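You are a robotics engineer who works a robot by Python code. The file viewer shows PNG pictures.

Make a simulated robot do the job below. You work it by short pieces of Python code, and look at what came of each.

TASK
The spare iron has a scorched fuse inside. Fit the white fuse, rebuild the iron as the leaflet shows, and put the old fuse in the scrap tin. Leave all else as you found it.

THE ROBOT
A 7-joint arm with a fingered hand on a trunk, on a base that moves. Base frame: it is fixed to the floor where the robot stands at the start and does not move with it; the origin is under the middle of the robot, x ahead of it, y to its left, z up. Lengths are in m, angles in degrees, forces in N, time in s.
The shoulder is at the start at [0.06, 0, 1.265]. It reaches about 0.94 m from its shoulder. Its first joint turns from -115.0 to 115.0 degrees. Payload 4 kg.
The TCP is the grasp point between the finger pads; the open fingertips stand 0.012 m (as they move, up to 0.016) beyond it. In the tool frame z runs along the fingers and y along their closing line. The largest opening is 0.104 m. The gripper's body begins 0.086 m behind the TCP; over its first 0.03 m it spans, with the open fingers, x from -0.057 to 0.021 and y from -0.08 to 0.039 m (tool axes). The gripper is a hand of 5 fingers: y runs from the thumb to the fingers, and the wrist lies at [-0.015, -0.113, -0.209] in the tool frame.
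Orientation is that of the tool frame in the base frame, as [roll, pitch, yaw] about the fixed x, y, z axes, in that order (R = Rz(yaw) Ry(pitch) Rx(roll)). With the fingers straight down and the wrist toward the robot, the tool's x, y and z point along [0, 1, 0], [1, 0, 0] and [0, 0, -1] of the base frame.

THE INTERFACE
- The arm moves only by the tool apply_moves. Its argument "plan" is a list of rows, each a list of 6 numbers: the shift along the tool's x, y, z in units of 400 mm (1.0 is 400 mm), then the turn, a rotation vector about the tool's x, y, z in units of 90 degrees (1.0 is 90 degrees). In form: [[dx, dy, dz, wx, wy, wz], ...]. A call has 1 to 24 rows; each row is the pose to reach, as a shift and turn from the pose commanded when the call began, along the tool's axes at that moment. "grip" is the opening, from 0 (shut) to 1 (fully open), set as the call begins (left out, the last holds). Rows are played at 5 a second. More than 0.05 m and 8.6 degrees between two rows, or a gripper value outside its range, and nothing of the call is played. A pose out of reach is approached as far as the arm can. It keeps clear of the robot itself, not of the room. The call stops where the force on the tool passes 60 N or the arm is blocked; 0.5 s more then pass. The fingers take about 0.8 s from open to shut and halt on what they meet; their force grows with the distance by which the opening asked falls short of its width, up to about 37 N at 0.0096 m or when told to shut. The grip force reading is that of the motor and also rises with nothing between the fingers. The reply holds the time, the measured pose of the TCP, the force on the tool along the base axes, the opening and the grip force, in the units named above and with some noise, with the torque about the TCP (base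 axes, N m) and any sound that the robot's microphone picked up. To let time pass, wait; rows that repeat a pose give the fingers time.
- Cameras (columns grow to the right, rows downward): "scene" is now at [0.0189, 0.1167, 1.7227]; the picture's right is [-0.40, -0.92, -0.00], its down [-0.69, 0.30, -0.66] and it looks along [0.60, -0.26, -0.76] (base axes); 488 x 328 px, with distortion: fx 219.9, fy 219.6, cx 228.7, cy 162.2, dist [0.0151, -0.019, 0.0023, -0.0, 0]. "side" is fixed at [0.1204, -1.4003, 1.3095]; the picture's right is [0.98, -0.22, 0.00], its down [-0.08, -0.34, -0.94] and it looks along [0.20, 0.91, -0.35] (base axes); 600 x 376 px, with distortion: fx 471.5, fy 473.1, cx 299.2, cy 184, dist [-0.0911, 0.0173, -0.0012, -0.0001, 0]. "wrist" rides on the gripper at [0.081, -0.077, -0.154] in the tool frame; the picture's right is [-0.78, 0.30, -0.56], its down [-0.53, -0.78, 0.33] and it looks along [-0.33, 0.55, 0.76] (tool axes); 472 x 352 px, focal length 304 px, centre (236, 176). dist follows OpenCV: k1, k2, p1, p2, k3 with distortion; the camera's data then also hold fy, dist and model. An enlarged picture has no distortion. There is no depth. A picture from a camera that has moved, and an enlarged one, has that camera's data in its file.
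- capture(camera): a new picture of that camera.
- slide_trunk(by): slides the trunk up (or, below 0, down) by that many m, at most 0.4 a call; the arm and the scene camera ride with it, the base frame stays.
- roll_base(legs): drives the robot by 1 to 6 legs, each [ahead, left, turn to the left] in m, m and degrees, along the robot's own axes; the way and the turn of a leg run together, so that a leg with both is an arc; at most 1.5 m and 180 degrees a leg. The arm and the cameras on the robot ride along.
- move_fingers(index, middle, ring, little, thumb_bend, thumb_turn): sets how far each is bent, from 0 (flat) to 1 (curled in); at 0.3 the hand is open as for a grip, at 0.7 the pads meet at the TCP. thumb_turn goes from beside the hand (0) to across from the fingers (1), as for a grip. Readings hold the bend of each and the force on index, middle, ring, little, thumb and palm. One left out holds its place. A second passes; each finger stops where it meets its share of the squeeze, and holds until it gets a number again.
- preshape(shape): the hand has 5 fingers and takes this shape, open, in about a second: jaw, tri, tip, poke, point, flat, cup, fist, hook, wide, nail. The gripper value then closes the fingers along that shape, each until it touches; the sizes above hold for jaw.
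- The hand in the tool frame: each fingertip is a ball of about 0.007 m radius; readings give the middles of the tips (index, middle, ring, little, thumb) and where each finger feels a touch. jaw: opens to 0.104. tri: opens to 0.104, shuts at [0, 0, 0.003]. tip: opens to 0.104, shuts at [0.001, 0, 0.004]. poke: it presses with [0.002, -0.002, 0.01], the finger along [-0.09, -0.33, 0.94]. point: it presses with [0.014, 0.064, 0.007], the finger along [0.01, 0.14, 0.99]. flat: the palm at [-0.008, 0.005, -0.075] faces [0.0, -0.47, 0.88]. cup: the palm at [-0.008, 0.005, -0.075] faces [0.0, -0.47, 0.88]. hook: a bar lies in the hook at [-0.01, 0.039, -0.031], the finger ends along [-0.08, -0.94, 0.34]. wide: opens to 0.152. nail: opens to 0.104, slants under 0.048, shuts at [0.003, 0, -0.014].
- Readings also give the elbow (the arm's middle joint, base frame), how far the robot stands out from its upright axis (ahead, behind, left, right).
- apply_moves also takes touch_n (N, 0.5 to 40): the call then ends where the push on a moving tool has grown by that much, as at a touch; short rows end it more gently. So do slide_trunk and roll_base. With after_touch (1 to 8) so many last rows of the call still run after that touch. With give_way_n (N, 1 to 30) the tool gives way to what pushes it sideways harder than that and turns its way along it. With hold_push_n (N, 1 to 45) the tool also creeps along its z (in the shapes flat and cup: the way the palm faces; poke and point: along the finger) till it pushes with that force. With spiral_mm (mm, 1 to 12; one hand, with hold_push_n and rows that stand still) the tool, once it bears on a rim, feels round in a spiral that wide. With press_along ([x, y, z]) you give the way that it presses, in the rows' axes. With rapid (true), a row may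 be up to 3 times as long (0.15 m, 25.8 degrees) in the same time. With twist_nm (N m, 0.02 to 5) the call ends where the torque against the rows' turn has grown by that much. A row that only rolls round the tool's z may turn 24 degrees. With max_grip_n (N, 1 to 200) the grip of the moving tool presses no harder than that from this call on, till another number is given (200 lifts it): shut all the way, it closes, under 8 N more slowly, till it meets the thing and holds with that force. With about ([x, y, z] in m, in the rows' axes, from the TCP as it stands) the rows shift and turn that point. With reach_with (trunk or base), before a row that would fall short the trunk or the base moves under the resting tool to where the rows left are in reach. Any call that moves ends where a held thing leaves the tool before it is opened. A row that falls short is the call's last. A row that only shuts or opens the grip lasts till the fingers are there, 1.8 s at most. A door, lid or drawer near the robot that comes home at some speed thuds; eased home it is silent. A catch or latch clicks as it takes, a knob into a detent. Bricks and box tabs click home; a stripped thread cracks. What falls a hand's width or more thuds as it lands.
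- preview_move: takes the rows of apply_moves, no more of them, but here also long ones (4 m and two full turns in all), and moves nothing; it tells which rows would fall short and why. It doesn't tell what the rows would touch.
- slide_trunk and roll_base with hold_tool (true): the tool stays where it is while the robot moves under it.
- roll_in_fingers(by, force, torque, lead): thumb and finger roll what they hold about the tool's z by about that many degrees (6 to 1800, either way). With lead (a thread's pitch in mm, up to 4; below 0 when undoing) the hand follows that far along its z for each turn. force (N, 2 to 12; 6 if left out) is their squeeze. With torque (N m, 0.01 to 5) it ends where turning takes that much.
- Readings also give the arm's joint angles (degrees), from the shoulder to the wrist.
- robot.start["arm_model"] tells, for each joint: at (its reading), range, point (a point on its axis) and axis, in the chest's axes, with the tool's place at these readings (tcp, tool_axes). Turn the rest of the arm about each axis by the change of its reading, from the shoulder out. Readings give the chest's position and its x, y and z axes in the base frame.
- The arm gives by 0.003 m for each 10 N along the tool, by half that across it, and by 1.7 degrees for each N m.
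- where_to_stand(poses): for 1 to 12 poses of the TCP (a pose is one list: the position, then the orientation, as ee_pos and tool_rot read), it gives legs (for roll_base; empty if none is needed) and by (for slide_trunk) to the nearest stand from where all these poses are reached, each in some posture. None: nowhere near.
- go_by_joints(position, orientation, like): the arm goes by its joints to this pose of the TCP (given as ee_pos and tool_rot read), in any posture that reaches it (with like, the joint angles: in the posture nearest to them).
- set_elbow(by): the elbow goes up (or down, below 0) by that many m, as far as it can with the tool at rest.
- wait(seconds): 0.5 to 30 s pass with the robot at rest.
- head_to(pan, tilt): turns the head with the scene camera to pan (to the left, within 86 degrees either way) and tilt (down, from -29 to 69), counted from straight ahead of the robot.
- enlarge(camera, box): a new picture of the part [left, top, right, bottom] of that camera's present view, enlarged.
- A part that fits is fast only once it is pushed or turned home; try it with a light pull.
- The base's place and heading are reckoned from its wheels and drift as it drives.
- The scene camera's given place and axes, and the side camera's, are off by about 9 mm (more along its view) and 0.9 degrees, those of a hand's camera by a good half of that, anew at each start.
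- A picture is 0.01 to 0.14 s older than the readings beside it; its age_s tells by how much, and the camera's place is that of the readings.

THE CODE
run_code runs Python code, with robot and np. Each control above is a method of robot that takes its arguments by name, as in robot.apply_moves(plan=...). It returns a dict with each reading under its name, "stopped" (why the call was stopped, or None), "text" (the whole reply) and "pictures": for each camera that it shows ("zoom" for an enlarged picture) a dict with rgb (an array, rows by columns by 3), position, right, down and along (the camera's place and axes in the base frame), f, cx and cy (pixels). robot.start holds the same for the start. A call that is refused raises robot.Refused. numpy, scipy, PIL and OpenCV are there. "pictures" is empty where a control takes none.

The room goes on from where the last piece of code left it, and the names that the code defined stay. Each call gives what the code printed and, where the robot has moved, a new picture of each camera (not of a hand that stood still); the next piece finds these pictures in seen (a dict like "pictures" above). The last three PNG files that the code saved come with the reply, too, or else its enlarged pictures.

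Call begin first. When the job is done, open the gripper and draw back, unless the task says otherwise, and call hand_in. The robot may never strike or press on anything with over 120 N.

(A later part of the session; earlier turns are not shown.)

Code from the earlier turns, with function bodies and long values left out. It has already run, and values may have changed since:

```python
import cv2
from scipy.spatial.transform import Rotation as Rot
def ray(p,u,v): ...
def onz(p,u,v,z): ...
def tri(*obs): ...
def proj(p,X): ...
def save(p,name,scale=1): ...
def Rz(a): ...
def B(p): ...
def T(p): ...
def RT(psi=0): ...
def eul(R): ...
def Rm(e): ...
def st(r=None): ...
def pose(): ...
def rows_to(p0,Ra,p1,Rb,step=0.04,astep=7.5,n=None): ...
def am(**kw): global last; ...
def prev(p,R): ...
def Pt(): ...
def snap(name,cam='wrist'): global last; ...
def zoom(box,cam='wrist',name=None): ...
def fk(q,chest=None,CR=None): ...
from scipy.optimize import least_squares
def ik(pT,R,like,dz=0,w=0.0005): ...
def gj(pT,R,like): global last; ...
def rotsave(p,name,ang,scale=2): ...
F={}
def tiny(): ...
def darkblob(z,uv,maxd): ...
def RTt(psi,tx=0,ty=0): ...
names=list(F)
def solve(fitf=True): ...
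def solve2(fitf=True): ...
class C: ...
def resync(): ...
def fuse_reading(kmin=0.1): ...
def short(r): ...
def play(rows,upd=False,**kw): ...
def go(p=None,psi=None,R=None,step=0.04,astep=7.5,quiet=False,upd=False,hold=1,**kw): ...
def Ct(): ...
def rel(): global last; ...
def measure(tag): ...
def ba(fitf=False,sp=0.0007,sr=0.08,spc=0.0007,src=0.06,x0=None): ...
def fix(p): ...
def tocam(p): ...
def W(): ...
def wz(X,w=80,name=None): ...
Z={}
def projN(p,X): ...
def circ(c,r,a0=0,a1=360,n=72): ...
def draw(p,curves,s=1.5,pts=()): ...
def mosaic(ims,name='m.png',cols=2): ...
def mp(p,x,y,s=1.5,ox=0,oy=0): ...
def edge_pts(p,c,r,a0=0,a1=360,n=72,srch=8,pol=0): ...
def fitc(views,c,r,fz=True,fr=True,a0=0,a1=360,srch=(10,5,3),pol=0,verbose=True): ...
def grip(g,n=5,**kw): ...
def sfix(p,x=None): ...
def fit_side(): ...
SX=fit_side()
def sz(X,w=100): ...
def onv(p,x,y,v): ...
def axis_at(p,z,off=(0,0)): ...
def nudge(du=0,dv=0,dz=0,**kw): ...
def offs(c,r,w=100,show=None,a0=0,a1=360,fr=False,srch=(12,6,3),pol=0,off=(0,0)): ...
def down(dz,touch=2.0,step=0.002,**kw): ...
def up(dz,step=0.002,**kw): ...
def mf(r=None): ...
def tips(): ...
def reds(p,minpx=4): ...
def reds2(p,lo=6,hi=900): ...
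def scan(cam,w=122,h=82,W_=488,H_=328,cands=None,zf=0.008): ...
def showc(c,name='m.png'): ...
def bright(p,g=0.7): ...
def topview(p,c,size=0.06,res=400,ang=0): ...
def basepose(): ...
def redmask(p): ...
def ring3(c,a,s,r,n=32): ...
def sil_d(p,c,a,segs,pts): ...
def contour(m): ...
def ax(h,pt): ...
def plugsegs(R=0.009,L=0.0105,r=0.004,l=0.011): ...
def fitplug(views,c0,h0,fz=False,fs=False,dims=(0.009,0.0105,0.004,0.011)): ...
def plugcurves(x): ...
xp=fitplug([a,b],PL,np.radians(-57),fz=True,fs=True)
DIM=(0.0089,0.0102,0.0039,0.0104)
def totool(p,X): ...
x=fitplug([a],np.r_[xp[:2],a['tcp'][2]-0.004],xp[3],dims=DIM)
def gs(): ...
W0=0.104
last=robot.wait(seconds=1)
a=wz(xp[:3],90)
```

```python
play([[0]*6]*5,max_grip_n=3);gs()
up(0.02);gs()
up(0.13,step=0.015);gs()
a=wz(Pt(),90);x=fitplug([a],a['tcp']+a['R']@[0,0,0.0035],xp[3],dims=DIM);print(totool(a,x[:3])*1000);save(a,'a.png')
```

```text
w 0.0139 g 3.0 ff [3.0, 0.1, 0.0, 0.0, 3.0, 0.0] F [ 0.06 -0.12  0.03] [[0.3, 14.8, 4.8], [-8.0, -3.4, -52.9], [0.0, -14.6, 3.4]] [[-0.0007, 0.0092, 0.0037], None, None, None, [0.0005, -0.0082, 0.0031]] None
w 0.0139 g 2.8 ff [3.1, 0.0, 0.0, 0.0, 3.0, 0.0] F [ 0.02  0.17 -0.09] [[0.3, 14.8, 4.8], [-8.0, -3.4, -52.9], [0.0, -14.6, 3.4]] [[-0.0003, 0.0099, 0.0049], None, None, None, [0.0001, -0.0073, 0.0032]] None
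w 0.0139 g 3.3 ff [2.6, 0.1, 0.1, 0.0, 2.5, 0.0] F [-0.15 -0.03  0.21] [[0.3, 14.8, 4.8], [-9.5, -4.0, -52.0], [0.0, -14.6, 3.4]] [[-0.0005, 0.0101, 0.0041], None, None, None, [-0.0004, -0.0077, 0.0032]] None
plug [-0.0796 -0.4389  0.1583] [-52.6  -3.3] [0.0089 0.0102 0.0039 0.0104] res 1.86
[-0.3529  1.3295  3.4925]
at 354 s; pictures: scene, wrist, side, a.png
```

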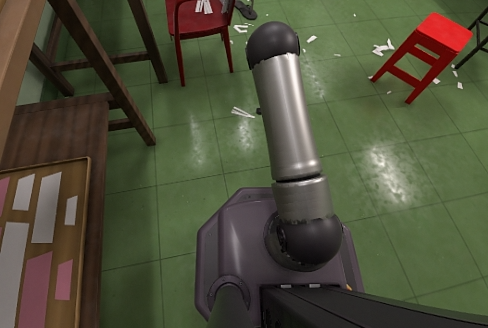

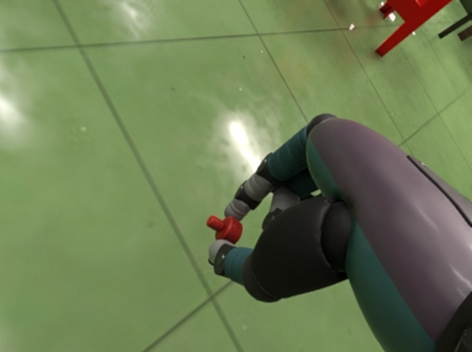

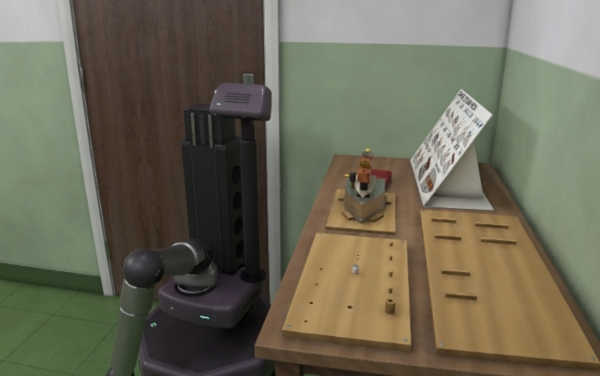

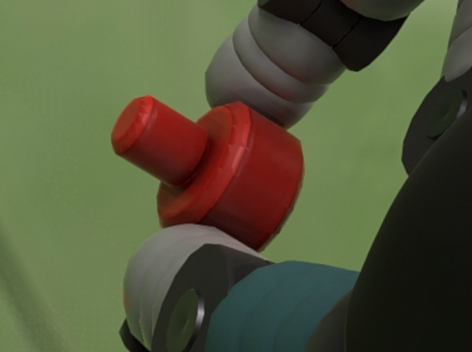

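```python
def inhand(w=70):
    return wz(Pt()+T(Rm(last['tool_rot'])@[0,0,0.004]),w)
a0=inhand()
last=robot.slide_trunk(by=0.4);st();last=robot.slide_trunk(by=0.4);resync();st()
go((-0.2,-0.30,1.08),-135,upd=True,step=0.02,astep=4);gs()
a1=inhand();mosaic([a0['rgb'],a1['rgb']]);print(basepose(),last['chest position'],last['joint angles'])
```

```text
t 359.2 stop: None | P [-0.0783 -0.4383  0.5605] rv [   0.4   -0.3 -144.1] F [-0.3 -0.  -0.6] Tq [-0.03  0.01 -0.01] w 0.0142 g 2.5 ff [3.1, 0.1, 0.0, 0.1, 3.1, 0.0]  [('touch', [[0.001, 0.0091, 0.0038], None, None, None, [0.0003, -0.0083, 0.003]])]
t 364.6 stop: None | P [-0.0783 -0.4387  0.9606] rv [   0.4   -0.3 -144.1] F [ 0.2 -0.1  0.9] Tq [-0.01  0.03  0.  ] w 0.0142 g 3.5 ff [3.0, 0.0, 0.0, 0.0, 3.1, 0.0]  [('touch', [[0.001, 0.0101, 0.0034], None, None, None, [-0.0005, -0.0081, 0.0022]])]
t 367.2 stop: None | P [-0.2009 -0.3017  1.0819] rv [  -0.     0.4 -134.7] F [-0.1 -0.4  0.6] Tq [-0.   -0.02  0.01] w 0.0163 g 2.8 ff [3.0, 0.0, 0.0, 0.0, 3.2, 0.0]  [('touch', [[0.0001, 0.01, 0.0035], None, None, None, [0.0008, -0.0069, 0.0031]])]
w 0.0163 g 2.8 ff [3.0, 0.0, 0.0, 0.0, 3.2, 0.0] F None [[-0.8, 15.4, 4.0], [-8.0, -3.8, -52.5], [1.3, -14.0, 2.3]] [[0.0001, 0.01, 0.0035], None, None, None, [0.0008, -0.0069, 0.0031]] None
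(array([0.0849, 0.0617]), -97.7) [0.1036, 0.0201, 1.3618] [27.8, 39.8, -9.6, 128.2, -9.0, -24.9, 12.9]
at 367 s; pictures: scene, wrist, side, m.png
```

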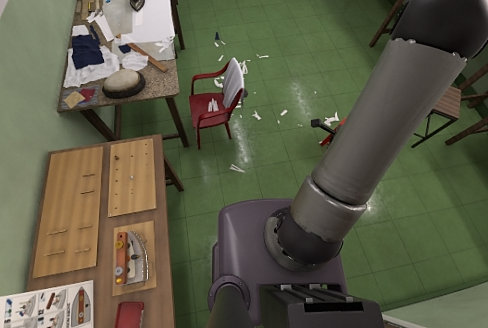

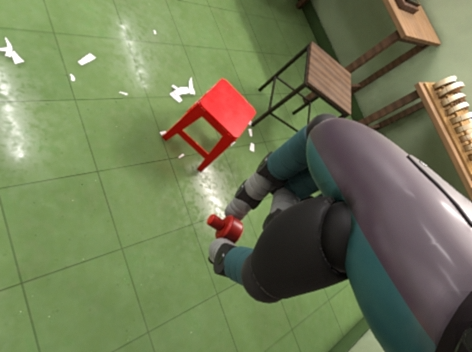

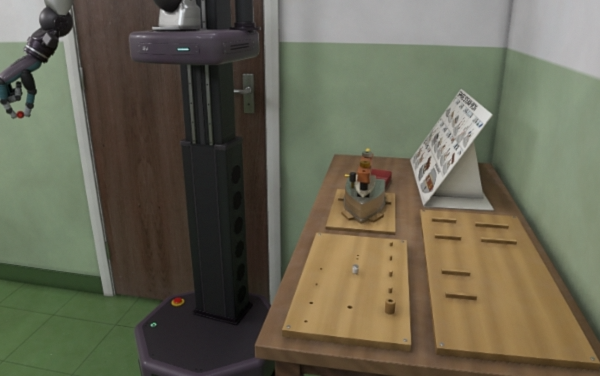

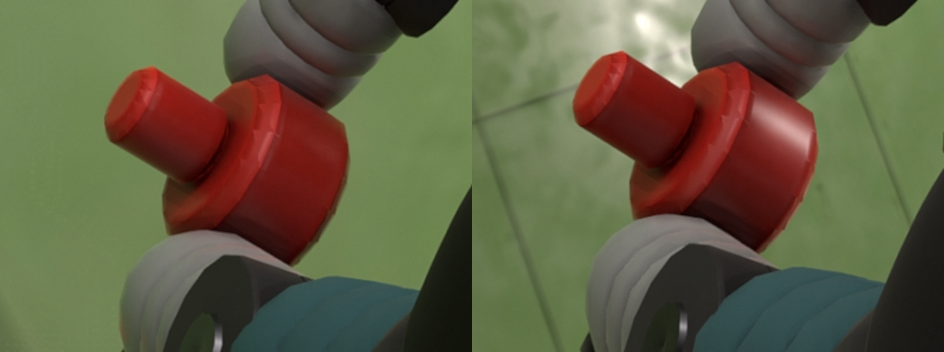

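```python
last=robot.roll_base(legs=[[0,0,98]]);resync();print(last['stopped'],basepose())
(bp,hd)=basepose();d=Rz(np.radians(-hd))[:2,:2]@(np.array([0.23,-0.2])-bp)
last=robot.roll_base(legs=[[float(d[0]),float(d[1]),float(-hd)]]);resync();st();print(basepose())
last=robot.head_to(pan=0,tilt=58)
go((0.58,-0.50,1.0),0,upd=True,step=0.02,astep=4);gs()
```

```text
None (array([0.0893, 0.0596]), -0.3000000000000007)
t 374.2 stop: None | P [ 0.6261 -0.4391  1.0815] rv [ -0.3   0.2 -37.1] F [ 0.7  1.1 -0.2] Tq [ 0.01 -0.02  0.02] w 0.0134 g 2.8 ff [2.8, 0.0, 0.1, 0.0, 2.8, 0.1]  [('touch', [[-0.0001, 0.0103, 0.0044], None, None, None, [-0.0001, -0.0074, 0.0038]])]
(array([ 0.2284, -0.201 ]), 0.10000000000000142)
t 378.6 stop: None | P [ 0.5767 -0.5     1.0014] rv [-0.1 -0.3  0. ] F [0.1 0.2 1.2] Tq [ 0.01 -0.01 -0.03] w 0.0136 g 1.4 ff [2.4, 0.0, 0.1, 0.1, 2.3, 0.1]  [('touch', [[-0.0003, 0.0105, 0.0046], None, None, None, [-0.0001, -0.0089, 0.003]])]
w 0.0136 g 1.4 ff [2.4, 0.0, 0.1, 0.1, 2.3, 0.1] F None [[-0.3, 14.4, 3.9], [-8.1, -3.9, -52.7], [-1.3, -13.7, 2.3]] [[-0.0003, 0.0105, 0.0046], None, None, None, [-0.0001, -0.0089, 0.003]] None
at 379 s; pictures: scene, wrist, side
```

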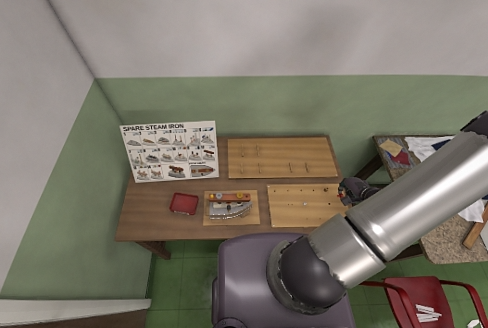

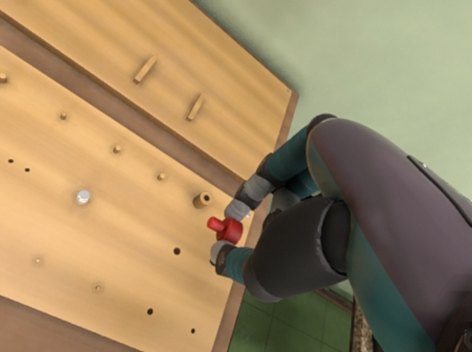

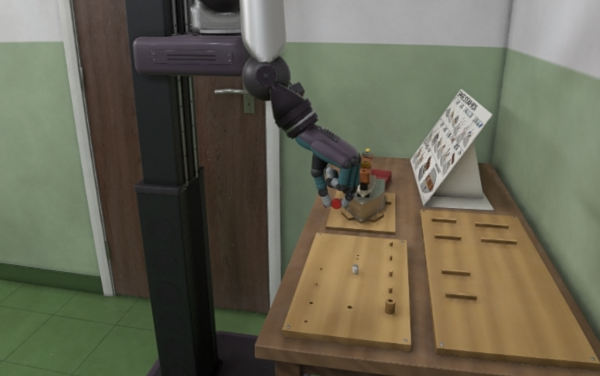

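```python
FT={n:T(F[n]) for n in names}
def holes(ns,maxd=90):
    p=W();out={}
    for n in ns:
        u,v=proj(p,FT[n])
        if not(15<u<457 and 15<v<337) or (u>195 and v>170) or (u>245 and v>110): continue
        z=wz(FT[n],80);b=darkblob(z,proj(z,FT[n]),maxd)
        if b is not None: out[n]=onz(z,*b[1],FT[n][2])
    return out
MM=[]
for pp,psi in (((0.58,-0.50,0.97),0),((0.57,-0.56,0.92),10),((0.58,-0.57,0.90),-10),((0.59,-0.42,0.92),0),((0.60,-0.39,0.90),20),((0.58,-0.45,0.95),40)):
    go(pp,psi,upd=True,quiet=True,step=0.02,astep=4,hold=2);h=holes(['h3','h4','h5','sock','h1','h2'],60)
    print({n:((h[n]-FT[n])[:2]*1000).round(1).tolist() for n in h});MM+=[(FT[n],h[n]) for n in h]
gs();tiny()
```

```text
{}
{}
{}
{}
{}
{'h1': [-8.1, -5.7], 'h2': [-8.3, -5.8]}
w 0.0138 g 3.4 ff [2.8, 0.0, 0.0, 0.0, 2.8, 0.0] F [0.13 0.27 0.26] [[-0.3, 14.4, 3.9], [-8.1, -3.8, -53.1], [0.6, -13.6, 2.7]] [[0.0, 0.0096, 0.0037], None, None, None, [-0.0004, -0.0082, 0.0024]] None
at 388 s; pictures: scene, wrist, side, t.png
```

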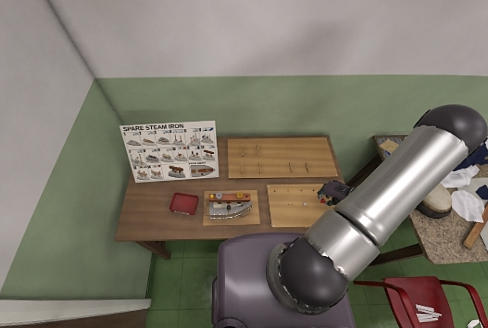

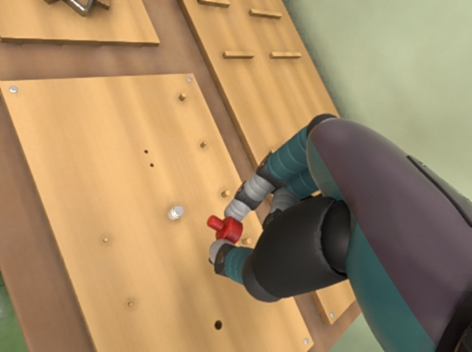

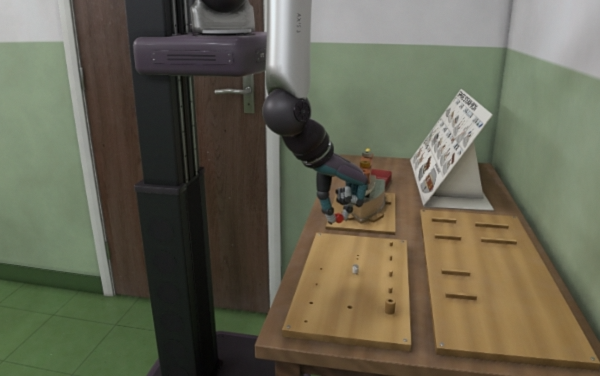

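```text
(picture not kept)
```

```python
print(prev((0.572,-0.305,0.83),RT(120))[:150])
go((0.58,-0.38,0.93),85,upd=True,quiet=True,step=0.02,astep=4)
go((0.572,-0.305,0.88),120,upd=True,step=0.02,astep=4);print(last['joint angles'])
go((0.572,-0.305,0.838),120,upd=True,step=0.01);gs()
down(0.016,touch=1.2,step=0.001);gs()
mosaic([inhand(100)['rgb'],sz(Pt(),60)['rgb']])
```

```text
every row is in reach
fingertips at the last pose, as now bent (base frame): [[0.407, -0.492, 0.825], [0.417, -0.509, 0.882], [0.434, -0.509, 0.89], [
t 393.4 stop: None | P [ 0.5701 -0.3043  0.8794] rv [  0.   -0.  120.1] F [-0.  -0.4 -0.3] Tq [ 0.04 -0.02 -0.02] w 0.0138 g 3.1 ff [2.8, 0.0, 0.1, 0.0, 2.8, 0.0]  [('touch', [[-0.0001, 0.0095, 0.0047], None, None, None, [0.0005, -0.0081, 0.0035]])]
[21.4, 78.4, -7.9, 92.4, -142.1, -49.0, -0.8]
t 394.9 stop: None | P [ 0.5732 -0.3059  0.8367] rv [  0.  -0. 120.] F [-0.2 -0.5 -0.4] Tq [-0.01  0.02  0.  ] w 0.0138 g 2.9 ff [2.8, 0.0, 0.0, 0.0, 2.8, 0.0]  [('touch', [[-0.0005, 0.0097, 0.0044], None, None, None, [0.0007, -0.0076, 0.0032]])]
w 0.0138 g 2.9 ff [2.8, 0.0, 0.0, 0.0, 2.8, 0.0] F None [[-0.3, 14.4, 3.9], [-8.1, -3.8, -53.1], [0.6, -13.6, 2.7]] [[-0.0005, 0.0097, 0.0044], None, None, None, [0.0007, -0.0076, 0.0032]] None
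t 398.1 stop: stopped in row 14: the force on the tool changed by as much as was asked; the commanded pose now lies on the row's line, as far along as the tool got | P [ 0.5729 -0.3058  0.8274] rv [  0.  -0. 120.] F [ 0.9 -0.7 -0.2] Tq [ 0.02 -0.04  0.  ] w 0.0138 g 2.7 ff [2.9, 0.0, 0.0, 0.0, 2.9, 0.0]  [('touch', [[-0.0003, 0.0096, 0.0046], None, None, None, [0.0, -0.0084, 0.0032]]), ('stopped in row 14', "the force on the tool changed by as much as was asked; the commanded pose now lies on the row's line, as far along as the tool got")]
w 0.0138 g 2.7 ff [2.9, 0.0, 0.0, 0.0, 2.9, 0.0] F None [[-0.3, 14.4, 3.9], [-8.1, -3.8, -53.1], [0.6, -13.6, 2.7]] [[-0.0003, 0.0096, 0.0046], None, None, None, [0.0, -0.0084, 0.0032]] None
at 398 s; pictures: scene, wrist, side, m.png
```

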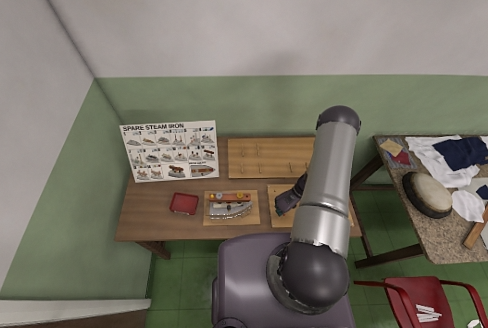

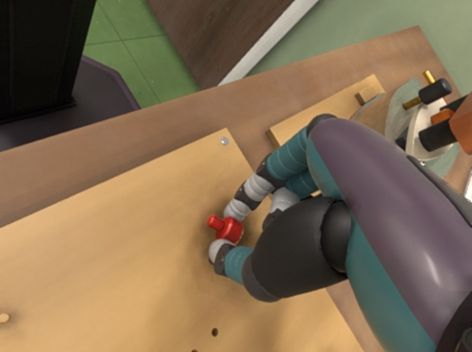

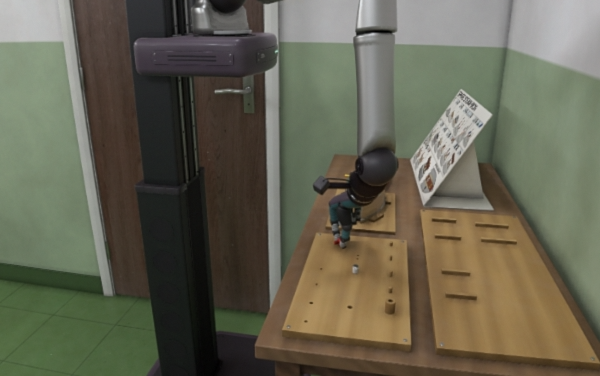

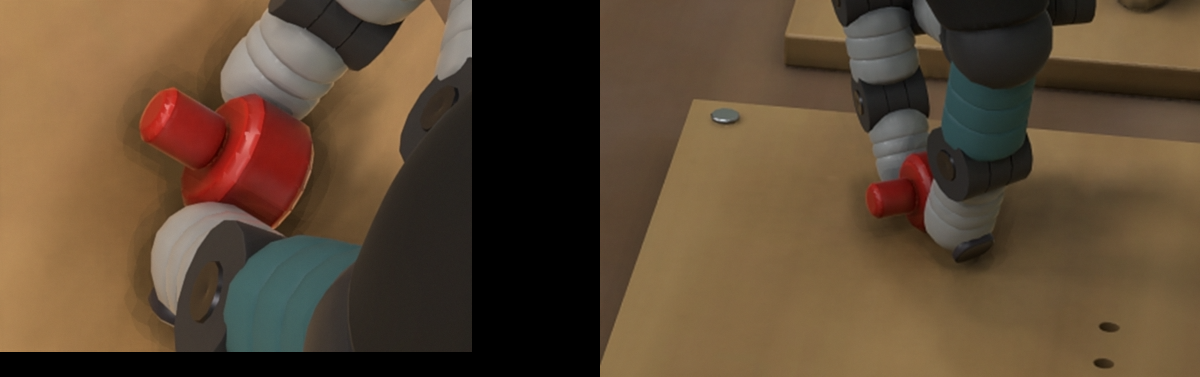

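```python
play([[0]*6]*4,max_grip_n=1);gs()
grip(0.020/W0,n=5);gs();grip(0.032/W0,n=4)
up(0.04,step=0.008)
PLp=np.array([0.573,-0.306,0.8226])
a=wz(PLp,90);x=fitplug([a],PLp,np.radians(-150),dims=DIM)
last=robot.wait(seconds=3)
a=wz(PLp,90);xp=fitplug([a],PLp,np.radians(-150),dims=DIM);save(draw(a,plugcurves(xp),1),'a.png')
```

```text
w 0.0145 g 1.1 ff [1.2, 0.0, 0.1, 0.0, 2.4, 0.0] F [ 0.14 -0.29  0.85] [[-0.3, 14.8, 4.2], [-7.6, -3.9, -49.9], [0.6, -13.6, 2.7]] [[0.0005, 0.0098, 0.0041], None, None, None, [0.0015, -0.0124, 0.0075]] None
w 0.0204 g 0.1 ff [0.1, 0.0, 0.0, 0.0, 1.2, 0.0] F [-0.15  0.2   1.55] [[1.2, 15.0, 3.1], [-7.6, -3.9, -49.9], [0.1, -17.5, 3.0]] [None, None, None, None, [0.0029, -0.0194, 0.0126]] None
plug [ 0.5723 -0.304   0.8226] [-146.1    4.5] [0.0089 0.0102 0.0039 0.0104] res 1.68
plug [ 0.5723 -0.3039  0.8226] [-145.9    4.9] [0.0089 0.0102 0.0039 0.0104] res 1.67
at 408 s; pictures: scene, wrist, side, a.png
```

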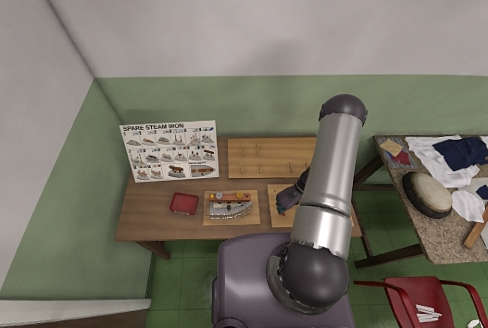

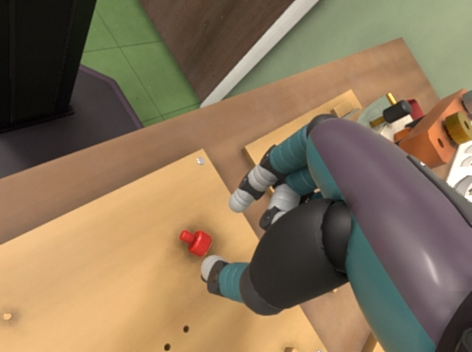

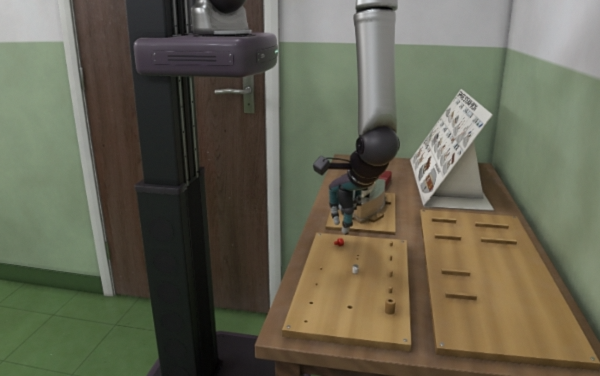

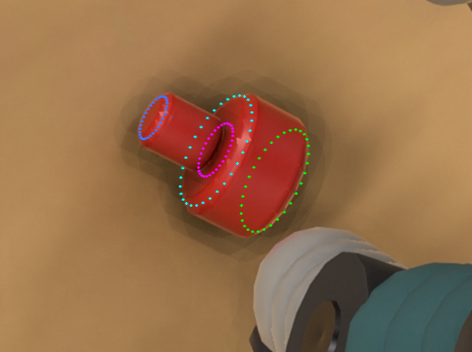

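```python
OLD={n:FT[n].copy() for n in FT}
OLD['brass']=np.array([0.6143,-0.0982,0.9496]);OLD['steel']=np.array([0.6134,-0.0119,0.9493])
go((0.58,-0.38,0.93),60,upd=True,quiet=True)
for n in FT: FT[n]=OLD[n]+[-0.0085,-0.0057,0]
MM=[]
for pp,psi in (((0.57,-0.47,0.95),30),((0.57,-0.56,0.92),10),((0.57,-0.58,0.90),-10),((0.56,-0.56,0.93),-30),((0.59,-0.42,0.92),0),((0.60,-0.39,0.90),-20)):
    go(pp,psi,upd=True,quiet=True,hold=2);h=holes(['h3','h4','h5','sock','h1','h2'],60)
    print({n:((h[n]-OLD[n])[:2]*1000).round(1).tolist() for n in h});MM+=[(OLD[n],h[n]) for n in h]
def rigid(MM):
    def res(x): return np.concatenate([(Rz(x[2])@a+[x[0],x[1],0]-b)[:2] for a,b in MM])
    s=least_squares(res,np.zeros(3),x_scale=1e-3);print('rigid',s.x,np.degrees(s.x[2]),s.fun.std());return s.x
RG=rigid(MM)
def N(p): return Rz(RG[2])@np.array(p,float)+[RG[0],RG[1],0]
go((0.60,-0.30,1.02),0,upd=True,quiet=True)
sh=[]
for pp,psi in (((0.60,-0.14,1.0),0),((0.60,-0.11,0.99),-30),((0.60,-0.06,1.0),20),((0.60,-0.03,0.99),0)):
    go(pp,psi,upd=True,quiet=True,hold=2)
    for n in ('brass','steel'):
        u,v=proj(W(),N(OLD[n]))
        if not(30<u<200): continue
        a=wz(N(OLD[n]),100);x=fitc([a],N(OLD[n]),0.0134,fz=False,fr=False,srch=(25,10,4));sh.append(draw(a,[circ(x[:3],x[3])],0.6));MM+=[(OLD[n],x[:3])]*2;print(n,(x[:3]-N(OLD[n]))*1000)
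RG=rigid(MM);mosaic(sh,cols=4)
```

```text
{'h1': [-7.3, -6.1], 'h2': [-7.4, -6.1]}
{'h3': [-9.6, -5.7], 'h4': [-9.6, -4.9], 'h5': [-10.2, -4.9], 'sock': [-9.4, -6.5]}
{'h3': [-10.4, -6.1], 'h4': [-10.2, -5.3], 'h5': [-10.8, -5.3], 'sock': [-10.5, -6.9]}
{'h3': [-10.3, -5.3], 'h4': [-10.3, -4.6], 'h5': [-11.0, -4.7], 'sock': [-10.2, -6.2]}
{'h1': [-7.4, -5.9], 'h2': [-7.6, -6.0]}
{'h1': [-8.1, -6.0], 'h2': [-8.2, -6.1]}
rigid [-0.0034  0.0019 -0.0124] -0.7119012077828271 0.00032927495126259284
fit [ 0.6096 -0.1042  0.9496  0.0134] med res mm 0.117 72
brass [-0.0105 -0.2583 -0.    ]
fit [ 0.6098 -0.0173  0.9493  0.0134] med res mm 0.103 68
steel [ 0.0104  0.3562 -0.    ]
fit [ 0.6101 -0.1042  0.9496  0.0134] med res mm 0.116 69
brass [ 0.4449 -0.2076 -0.    ]
fit [ 0.6102 -0.0172  0.9493  0.0134] med res mm 0.088 65
steel [ 0.4071  0.4825 -0.    ]
fit [ 0.61   -0.0176  0.9493  0.0134] med res mm 0.092 72
steel [ 0.1537  0.0721 -0.    ]
fit [ 0.6109 -0.0171  0.9493  0.0134] med res mm 0.113 71
steel [ 1.08    0.6035 -0.    ]
rigid [-0.003   0.0024 -0.0131] -0.7523562069781462 0.00034565675967554714
at 427 s; pictures: scene, wrist, side, m.png
```

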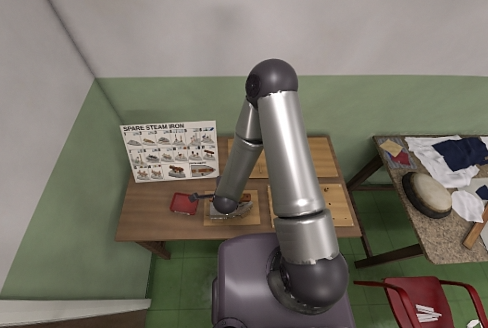

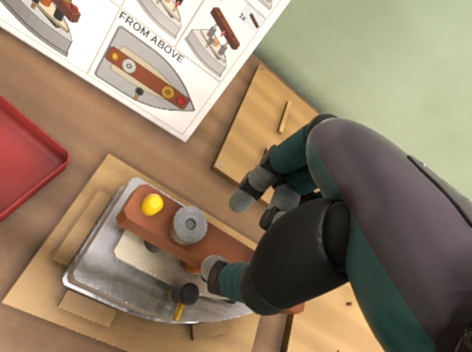

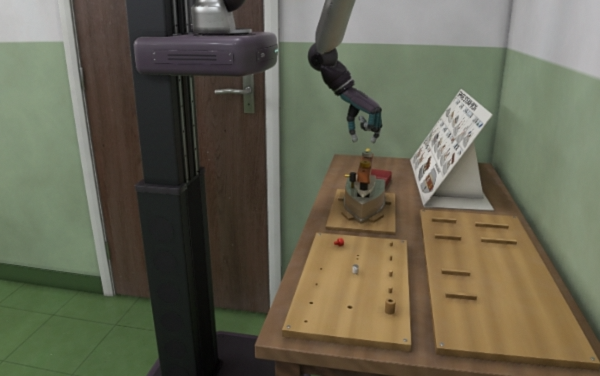

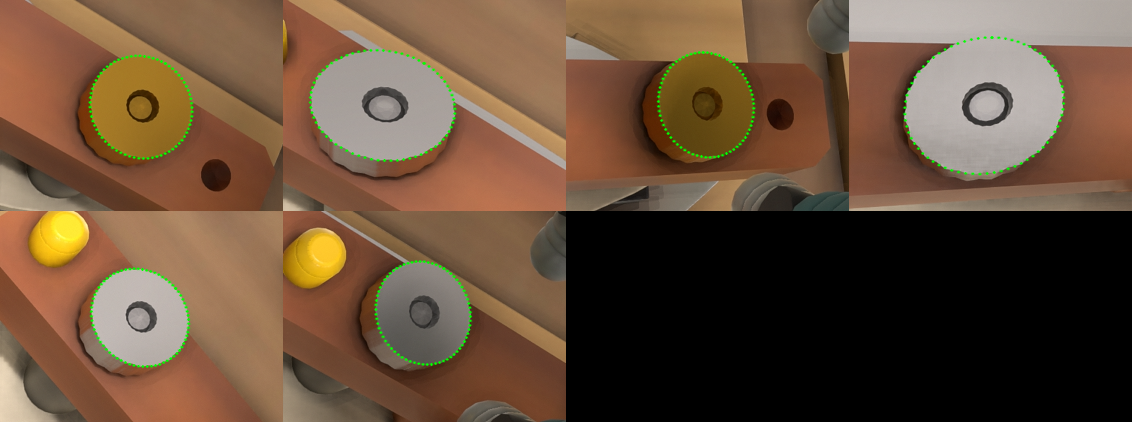

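```python
for n in FT: FT[n]=N(OLD[n])
L=dict(brass=np.array([0.6099,-0.1042,0.9496]),steel=np.array([0.6102,-0.0173,0.9494]),valve=N((0.5808,-0.0522,0.9015)),redhole=N((0.6152,-0.1281,0.936)),yellow=N((0.6133,0.0184,0.950)))
for n,p in dict(peg1=(0.6916,-0.2793),peg2=(0.6921,-0.3429),peg3=(0.6928,-0.4068),peg4=(0.6932,-0.4669),pin1=(0.5521,-0.4077),pin2=(0.5526,-0.4677),fuse=(0.6223,-0.4055)).items(): L[n]=N(list(p)+[0.8137])
print(L,FT)
def sfix(p,x=None):
    x=SX if x is None else x
    q=dict(p);dR=Rz(RG[2])@Rot.from_rotvec(x[3:]).as_matrix();q['position']=N(p['position']+x[:3])
    for k in ('right','down','along'): q[k]=dR@p[k]
    return q
Z['nuts0']=sz((0.61,-0.07,0.94),50)
grip(0.036/W0,n=4)
go((*L['brass'][:2],0.985),0,upd=True,quiet=True);go((*L['brass'][:2],0.966),0,quiet=True,step=0.01)
sh=[];d,x=offs(L['brass'],0.0134,show=sh)
nudge(d[0],d[1],0.9485-0.966,step=0.005)
d,x=offs(L['brass'],0.0134,show=sh);st()
s=sz(L['brass'],50);mosaic([sh[1],draw(s,[circ(L['brass'],0.0134)],1),Z['nuts0']['rgb']],cols=3)
```

```text
{'brass': array([ 0.6099, -0.1042,  0.9496]), 'steel': array([ 0.6102, -0.0173,  0.9494]), 'valve': array([ 0.577 , -0.0575,  0.9015]), 'redhole': array([ 0.6104, -0.1338,  0.936 ]), 'yellow': array([0.6104, 0.0127, 0.95  ]), 'peg1': array([ 0.6848, -0.286 ,  0.8137]), 'peg2': array([ 0.6845, -0.3496,  0.8137]), 'peg3': array([ 0.6844, -0.4135,  0.8137]), 'peg4': array([ 0.684 , -0.4736,  0.8137]), 'pin1': array([ 0.5437, -0.4126,  0.8137]), 'pin2': array([ 0.5434, -0.4726,  0.8137]), 'fuse': array([ 0.6139, -0.4113,  0.8137])} {'h1': array([ 0.614 , -0.3411,  0.8139]), 'h2': array([ 0.6139, -0.3571,  0.8139]), 'sock': array([ 0.6836, -0.5345,  0.8354]), 'h3': array([ 0.6134, -0.5344,  0.813 ]), 'h4': array([ 0.5434, -0.534 ,  0.8137]), 'h5': array([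 0.5434, -0.5891,  0.8137])}
target [ 0.6092 -0.105   0.9496  0.0134] offset mm [-0.48 -1.36] tcp z 0.9667
target [ 0.6107 -0.1056  0.9496  0.0134] offset mm [0.83 0.79] tcp z 0.9495
t 431.5 stop: None | P [ 0.6097 -0.1069  0.9493] rv [-0.1  0.2 -0. ] F [ 1.2  0.1 -0.5] Tq [ 0.03  0.03 -0.01] w 0.0346 g 0.0 ff [0.1, 0.0, 0.0, 0.0, 0.0, 0.0]  []
at 432 s; pictures: scene, wrist, side, m.png
```

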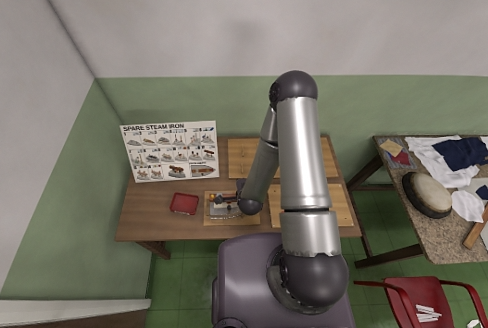

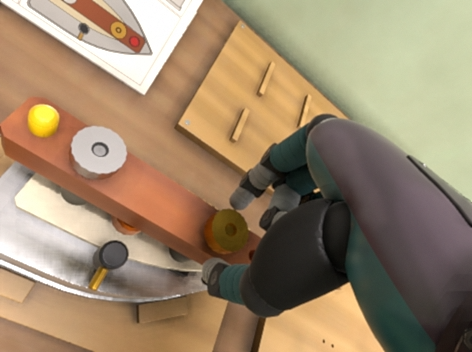

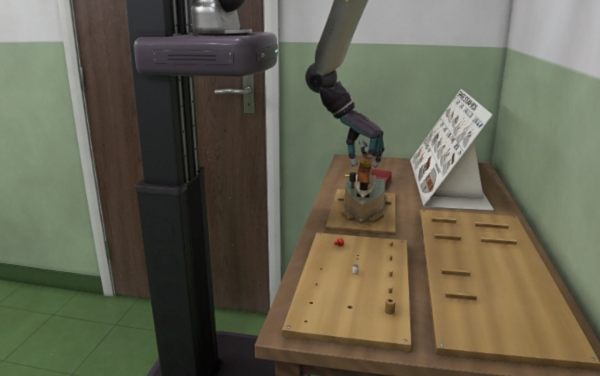

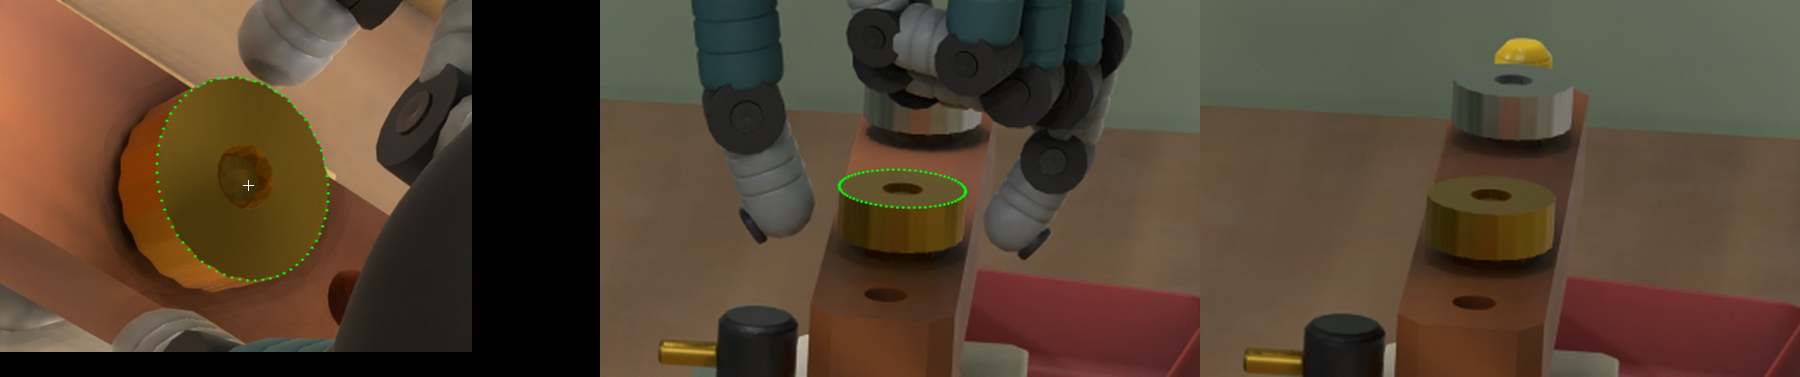

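```python
nudge(0.0003,0.0005,0,max_grip_n=7)
last=robot.roll_in_fingers(by=-360,force=5,lead=-1.5);resync();print(last['text'])
s=sz(L['brass'],50)
def sidez(s,c,r,show=None):
    # height of a top rim seen from the side camera (u free, v fixed)
    x=np.array([c[0],c[2]],float)
    for sr in (14,6,3):
        e=edge_pts(s,[x[0],c[1],x[1]],r,15,165,srch=sr,n=50)
        uv=np.array([k[0] for k in e])
        def res(y):
            q=projN(s,circ([y[0],c[1],y[1]],r,0,180,400));return np.min(np.linalg.norm(uv[:,None]-q[None],axis=2),1)
        x=least_squares(res,x,loss='soft_l1',x_scale=1e-3).x
    if show is not None: show.append(draw(s,[circ([x[0],c[1],x[1]],r)],1))
    return x
sh=[];print(sidez(Z['nuts0'],L['brass'],0.0134),sidez(s,L['brass']+[0,0,0.001],0.0134,sh))
mosaic([wz(L['brass'],100)['rgb']]+sh)
```

```text
t: 456.1
ee_pos: [0.5212, -0.3352, 0.9504]
tool_rot: [180.0, 0.0, 8.6]
contact_force: [0.0, -0.2, 0.7]
mean force: [0.06, 0.01, -0.34]
wrist_torque: [0.0, 0.01, -0.01]
grip_width: 0.0276
grasp_force: 0.0
shape: tip
bend: [0.57, 0.93, 0.95, 0.97, 0.59, 1.0]
finger forces: [0.0, 0.0, 0.0, 0.1, 0.0, 0.1]
fingertips: [[0.0001, 0.0217, 0.0045], [-0.0091, -0.004, -0.048], [-0.0248, -0.0064, -0.0559], [-0.0359, -0.0079, -0.0612], [-0.0001, -0.0228, 0.0031]]
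joint angles: [-74.1, 77.2, -36.7, 116.1, -160.7, -9.2, -82.8]
elbow: [0.3999, -0.0346, 1.4413]
trunk travel left (down, up): [-0.943, 0.047]
robot x, y, heading: [0.1317, -0.2745, -22.9]
stands out: [0.422, 0.276, 0.41, 0.276]
chest position: [0.1315, -0.2736, 1.3621]
chest axes: [[0.919, -0.3943, -0.0009], [0.3943, 0.919, -0.002], [0.0016, 0.0015, 1.0]]
head pan, tilt: [0.0, 58.1]
fingers rolled: -360.0
strokes: 3
[0.6101 0.9494] [0.6099 0.9502]
at 456 s; pictures: scene, wrist, side, m.png
```

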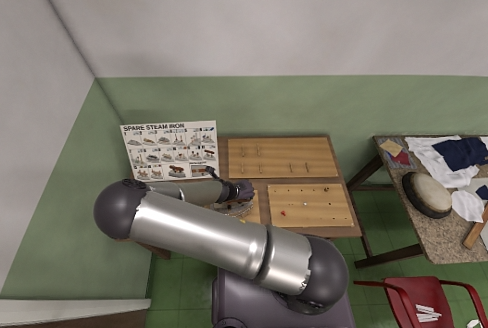

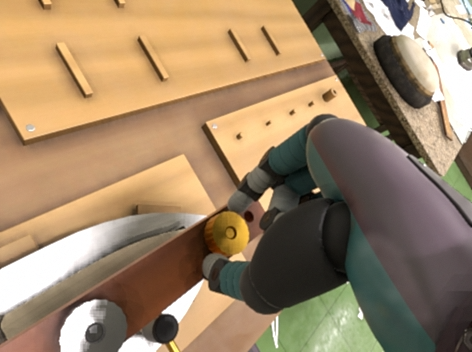

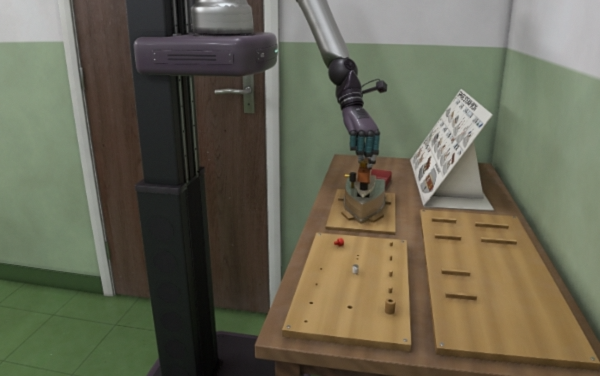

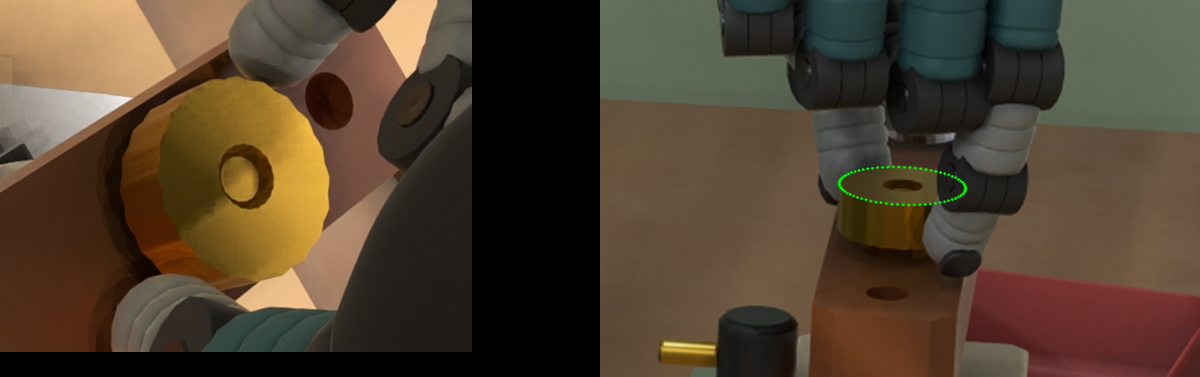

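```python
grip(0.034/W0,n=4)
go(None,0,upd=True,quiet=True,astep=8)
def nutz(n,zg):
    sh=[];s=sz(L[n],50);x=sidez(s,np.r_[L[n][:2],zg],0.0134,sh);print('nut top',x,'rise mm',round((x[1]-L[n][2])*1000,2));return x[1],sh[0]
def centre_nut(n,zg,tol=0.0005):
    z,im=nutz(n,zg)
    for i in range(2):
        d,x=offs(np.r_[L[n][:2],z],0.0134);dz=(z-0.001)-(Pt()[2]+Ct()[2])/2
        if np.linalg.norm(d)<tol and abs(dz)<0.0006: break
        nudge(d[0]*0.8,d[1]*0.8,dz if abs(dz)>0.0006 else 0)
    return z,im
z,im=centre_nut('brass',0.9502)
last=robot.roll_in_fingers(by=-720,force=5,lead=-1.0);resync();st()
grip(0.034/W0,n=4);go(None,0,upd=True,quiet=True,astep=8)
z,im2=nutz('brass',z+0.002);mosaic([im,im2])
```

```text
nut top [0.6098 0.9502] rise mm 0.62
target [ 0.6094 -0.104   0.9502  0.0134] offset mm [-0.58 -0.38] tcp z 0.9509
target [ 0.6084 -0.1038  0.9502  0.0134] offset mm [-0.32  0.8 ] tcp z 0.9488
t 464.2 stop: the wrist has no room to roll | P [ 0.6088 -0.104   0.9495] rv [-0.1 -0.  -0. ] F [-0.1  0.5  0.2] Tq [ 0.01  0.   -0.01] w 0.0257 g 4.6 ff [4.0, 0.0, 0.1, 0.0, 4.5, 0.0]  [('touch', [[0.0008, 0.0139, 0.0034], None, None, None, [-0.0012, -0.0129, 0.0032]]), ('fingers rolled', 0.0), ('strokes', 0)]
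nut top [0.6111 0.9506] rise mm 1.04
at 467 s; pictures: scene, wrist, side, m.png
```

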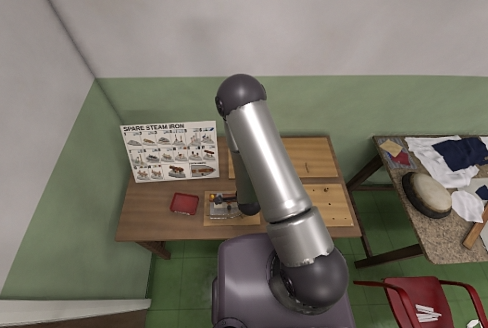

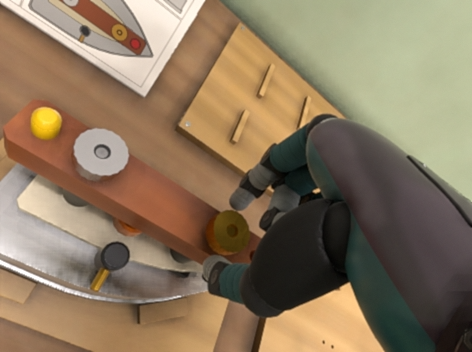

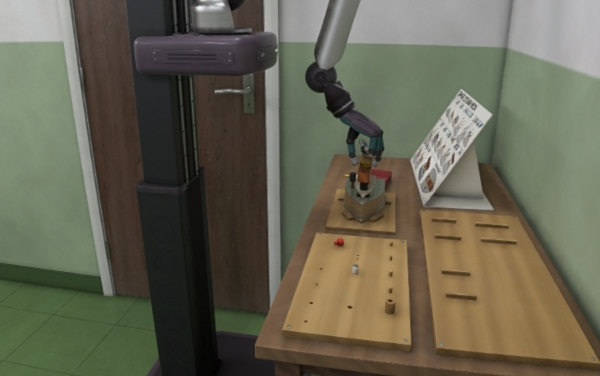

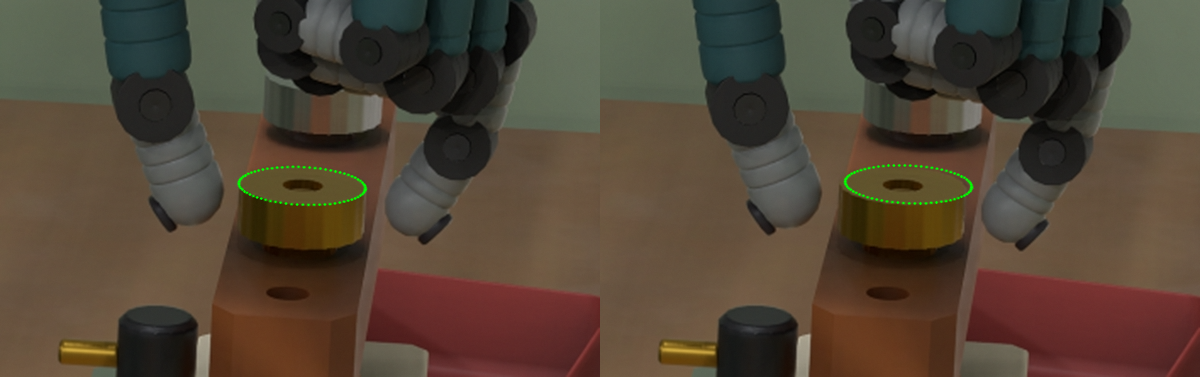

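```python
print(last['joint angles'],last.get("joints allow a turn about the tool's z of"))
def gj(pT,R,like):
    global last
    last=robot.go_by_joints(position=[float(x) for x in B(pT)],orientation=[float(x) for x in eul(R)],like=[float(x) for x in like]);resync();st();print(last['joint angles'],T(last['elbow']))
up(0.03,step=0.01);up(0.07,step=0.03)
last=robot.slide_trunk(by=0.04,hold_tool=True);resync()
for psi in (-60,-30,0,30,60):
    for like in ([-15,60,0,125,0,-45,0],):
        q,e,el=ik((0.61,-0.104,0.95),RT(psi),like,w=0.002);print(psi,q.round(0),round(e,4),el.round(2))
print(last['joint angles'])
```

```text
[-22.4, 68.1, -0.3, 128.9, -163.8, 53.1, -171.9] [50.0, 0.0]
-60 [-13.  77.  23. 111.  78. -60.   3.] 0.0 [ 0.62 -0.13  1.48]
-30 [-21.  75.  10. 119.  50. -53.   7.] 0.0 [ 0.6  -0.08  1.49]
0 [-18.  76.   3. 124.  16. -56.   4.] 0.0 [ 0.61 -0.1   1.49]
30 [-11.  75.  -3. 123. -18. -55.  -4.] 0.0 [ 0.62 -0.14  1.49]
60 [ -9.  74.  -9. 116. -52. -50.  -4.] 0.0 [ 0.62 -0.15  1.5 ]
[-24.7, 55.2, -2.7, 135.6, -163.7, 46.6, -171.5]
at 470 s; pictures: scene, wrist, side
```

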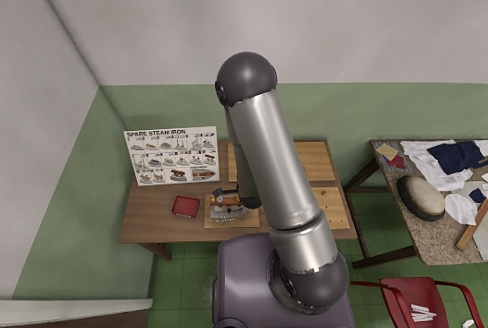

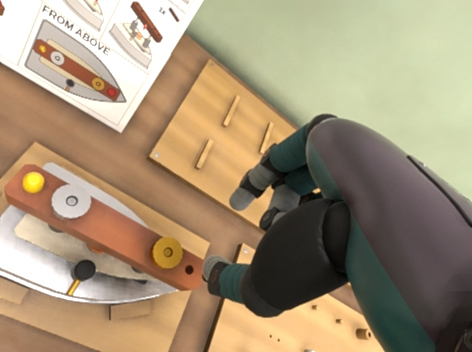

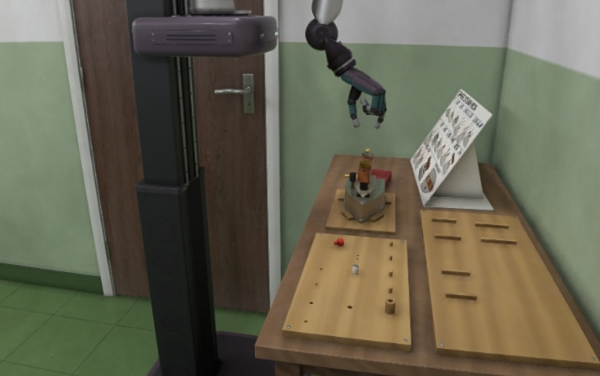

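```python
go((0.60,-0.13,1.12),0,quiet=True)
q,e,el=ik((0.60,-0.13,1.11),RT(0),[-10,45,0,135,10,-40,0],w=0.002);print(q)
gj((0.60,-0.13,1.11),RT(0),q)
def holez(s,c):
    """nut height from the dark centre hole seen from the side"""
    uv=projN(s,np.array(c));g=cv2.GaussianBlur(s['rgb'].astype(np.float32).sum(2),(0,0),1)
    sc=s['f']/np.linalg.norm(np.array(c)-s['position'])
    yy,xx=np.mgrid[-20:21,-34:35];k=sc*0.0044
    inn=((xx/k)**2+(yy/(k*0.30))**2<=1).astype(np.float32);out=((xx/(k*1.5))**2+(yy/(k*0.30*1.9))**2<=1).astype(np.float32)-inn
    R_=cv2.filter2D(g,-1,out/out.sum()-inn/inn.sum())/(cv2.filter2D(g,-1,out/out.sum())+20)
    x0,y0=int(uv[0]),int(uv[1]);w=R_[y0-14:y0+15,x0-10:x0+11];j,i=np.unravel_index(w.argmax(),w.shape)
    j=np.clip(j,1,27);i=np.clip(i,1,19)
    dy=0.5*(w[j-1,i]-w[j+1,i])/(w[j-1,i]-2*w[j,i]+w[j+1,i]);dx=0.5*(w[j,i-1]-w[j,i+1])/(w[j,i-1]-2*w[j,i]+w[j,i+1])
    return onv(s,x0-10+i+dx,y0-14+j+dy,c[1])
Z0={n:holez(Z['nuts0'],L[n]) for n in ('brass','steel')};print(Z0)
def nutz(n,zg):
    s=sz(L[n],50);x=holez(s,np.r_[L[n][:2],zg]);print('nut top',x,'rise mm',round((x[2]-Z0[n][2])*1000,2));return x[2],draw(s,[circ(x,0.0134)],1)
go((*L['brass'][:2],0.99),0,upd=True,quiet=True);go((*L['brass'][:2],0.966),0,upd=True,quiet=True,step=0.01)
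z,im=nutz('brass',0.9502)
d,x=offs(np.r_[L['brass'][:2],z],0.0134);nudge(d[0],d[1],z-0.001-0.966,step=0.005)
z,im=centre_nut('brass',z)
last=robot.roll_in_fingers(by=-720,force=5,lead=-1.0);resync();st();print(last['joint angles'])
z,im2=nutz('brass',z+0.002);mosaic([im,im2])
```

```text
t 472.1 stop: None | P [ 0.6039 -0.1147  1.0769] rv [-0.2 -0.1 -0.4] F [-0.2 -0.2 -0.3] Tq [ 0.02 -0.04 -0.02] w 0.0353 g 0.2 ff [0.1, 0.0, 0.1, 0.0, 0.0, 0.1]  [('out of reach, approached as far as the arm can', 'row 1 (row 1: joint 5, 7 at its end (1 is at the shoulder); short by 0.01 m and 1.0 degrees)')]
[-14.3339  40.6831   1.6809 143.0418  15.342  -40.9482   0.1011]
t 476.8 stop: None | P [ 0.6    -0.1303  1.1101] rv [ 0.1  0.2 -0.2] F [-0.1  0.6 -0.9] Tq [-0.01  0.02  0.01] w 0.0353 g 0.1 ff [0.0, 0.0, 0.0, 0.0, 0.0, 0.1]  []
[-14.6, 40.2, 1.8, 143.0, 16.1, -40.4, -0.3] [ 0.5062 -0.1472  1.6692]
{'brass': array([ 0.61  , -0.1042,  0.9495]), 'steel': array([ 0.6102, -0.0173,  0.9496])}
nut top [ 0.6099 -0.1042  0.9503] rise mm 0.82
target [ 0.6094 -0.1045  0.9503  0.0134] offset mm [-0.88 -0.79] tcp z 0.9682
nut top [ 0.6099 -0.1042  0.9503] rise mm 0.83
target [ 0.6098 -0.1042  0.9503  0.0134] offset mm [0.56 0.02] tcp z 0.9508
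target [ 0.6092 -0.1038  0.9503  0.0134] offset mm [-1.04  0.65] tcp z 0.9489
t 534.3 stop: None | P [ 0.6071 -0.1038  0.953 ] rv [ -0.   -0.3 179.4] F [-0.5 -0.1 -0.4] Tq [-0.01  0.03  0.02] w 0.0297 g 0.1 ff [0.0, 0.0, 0.0, 0.0, 0.0, 0.0]  [('fingers rolled', -720.0), ('strokes', 5)]
[-44.5, 85.4, -39.6, 87.3, -121.6, -72.9, -23.4]
nut top [ 0.6099 -0.1042  0.9524] rise mm 2.84
at 534 s; pictures: scene, wrist, side, m.png
```

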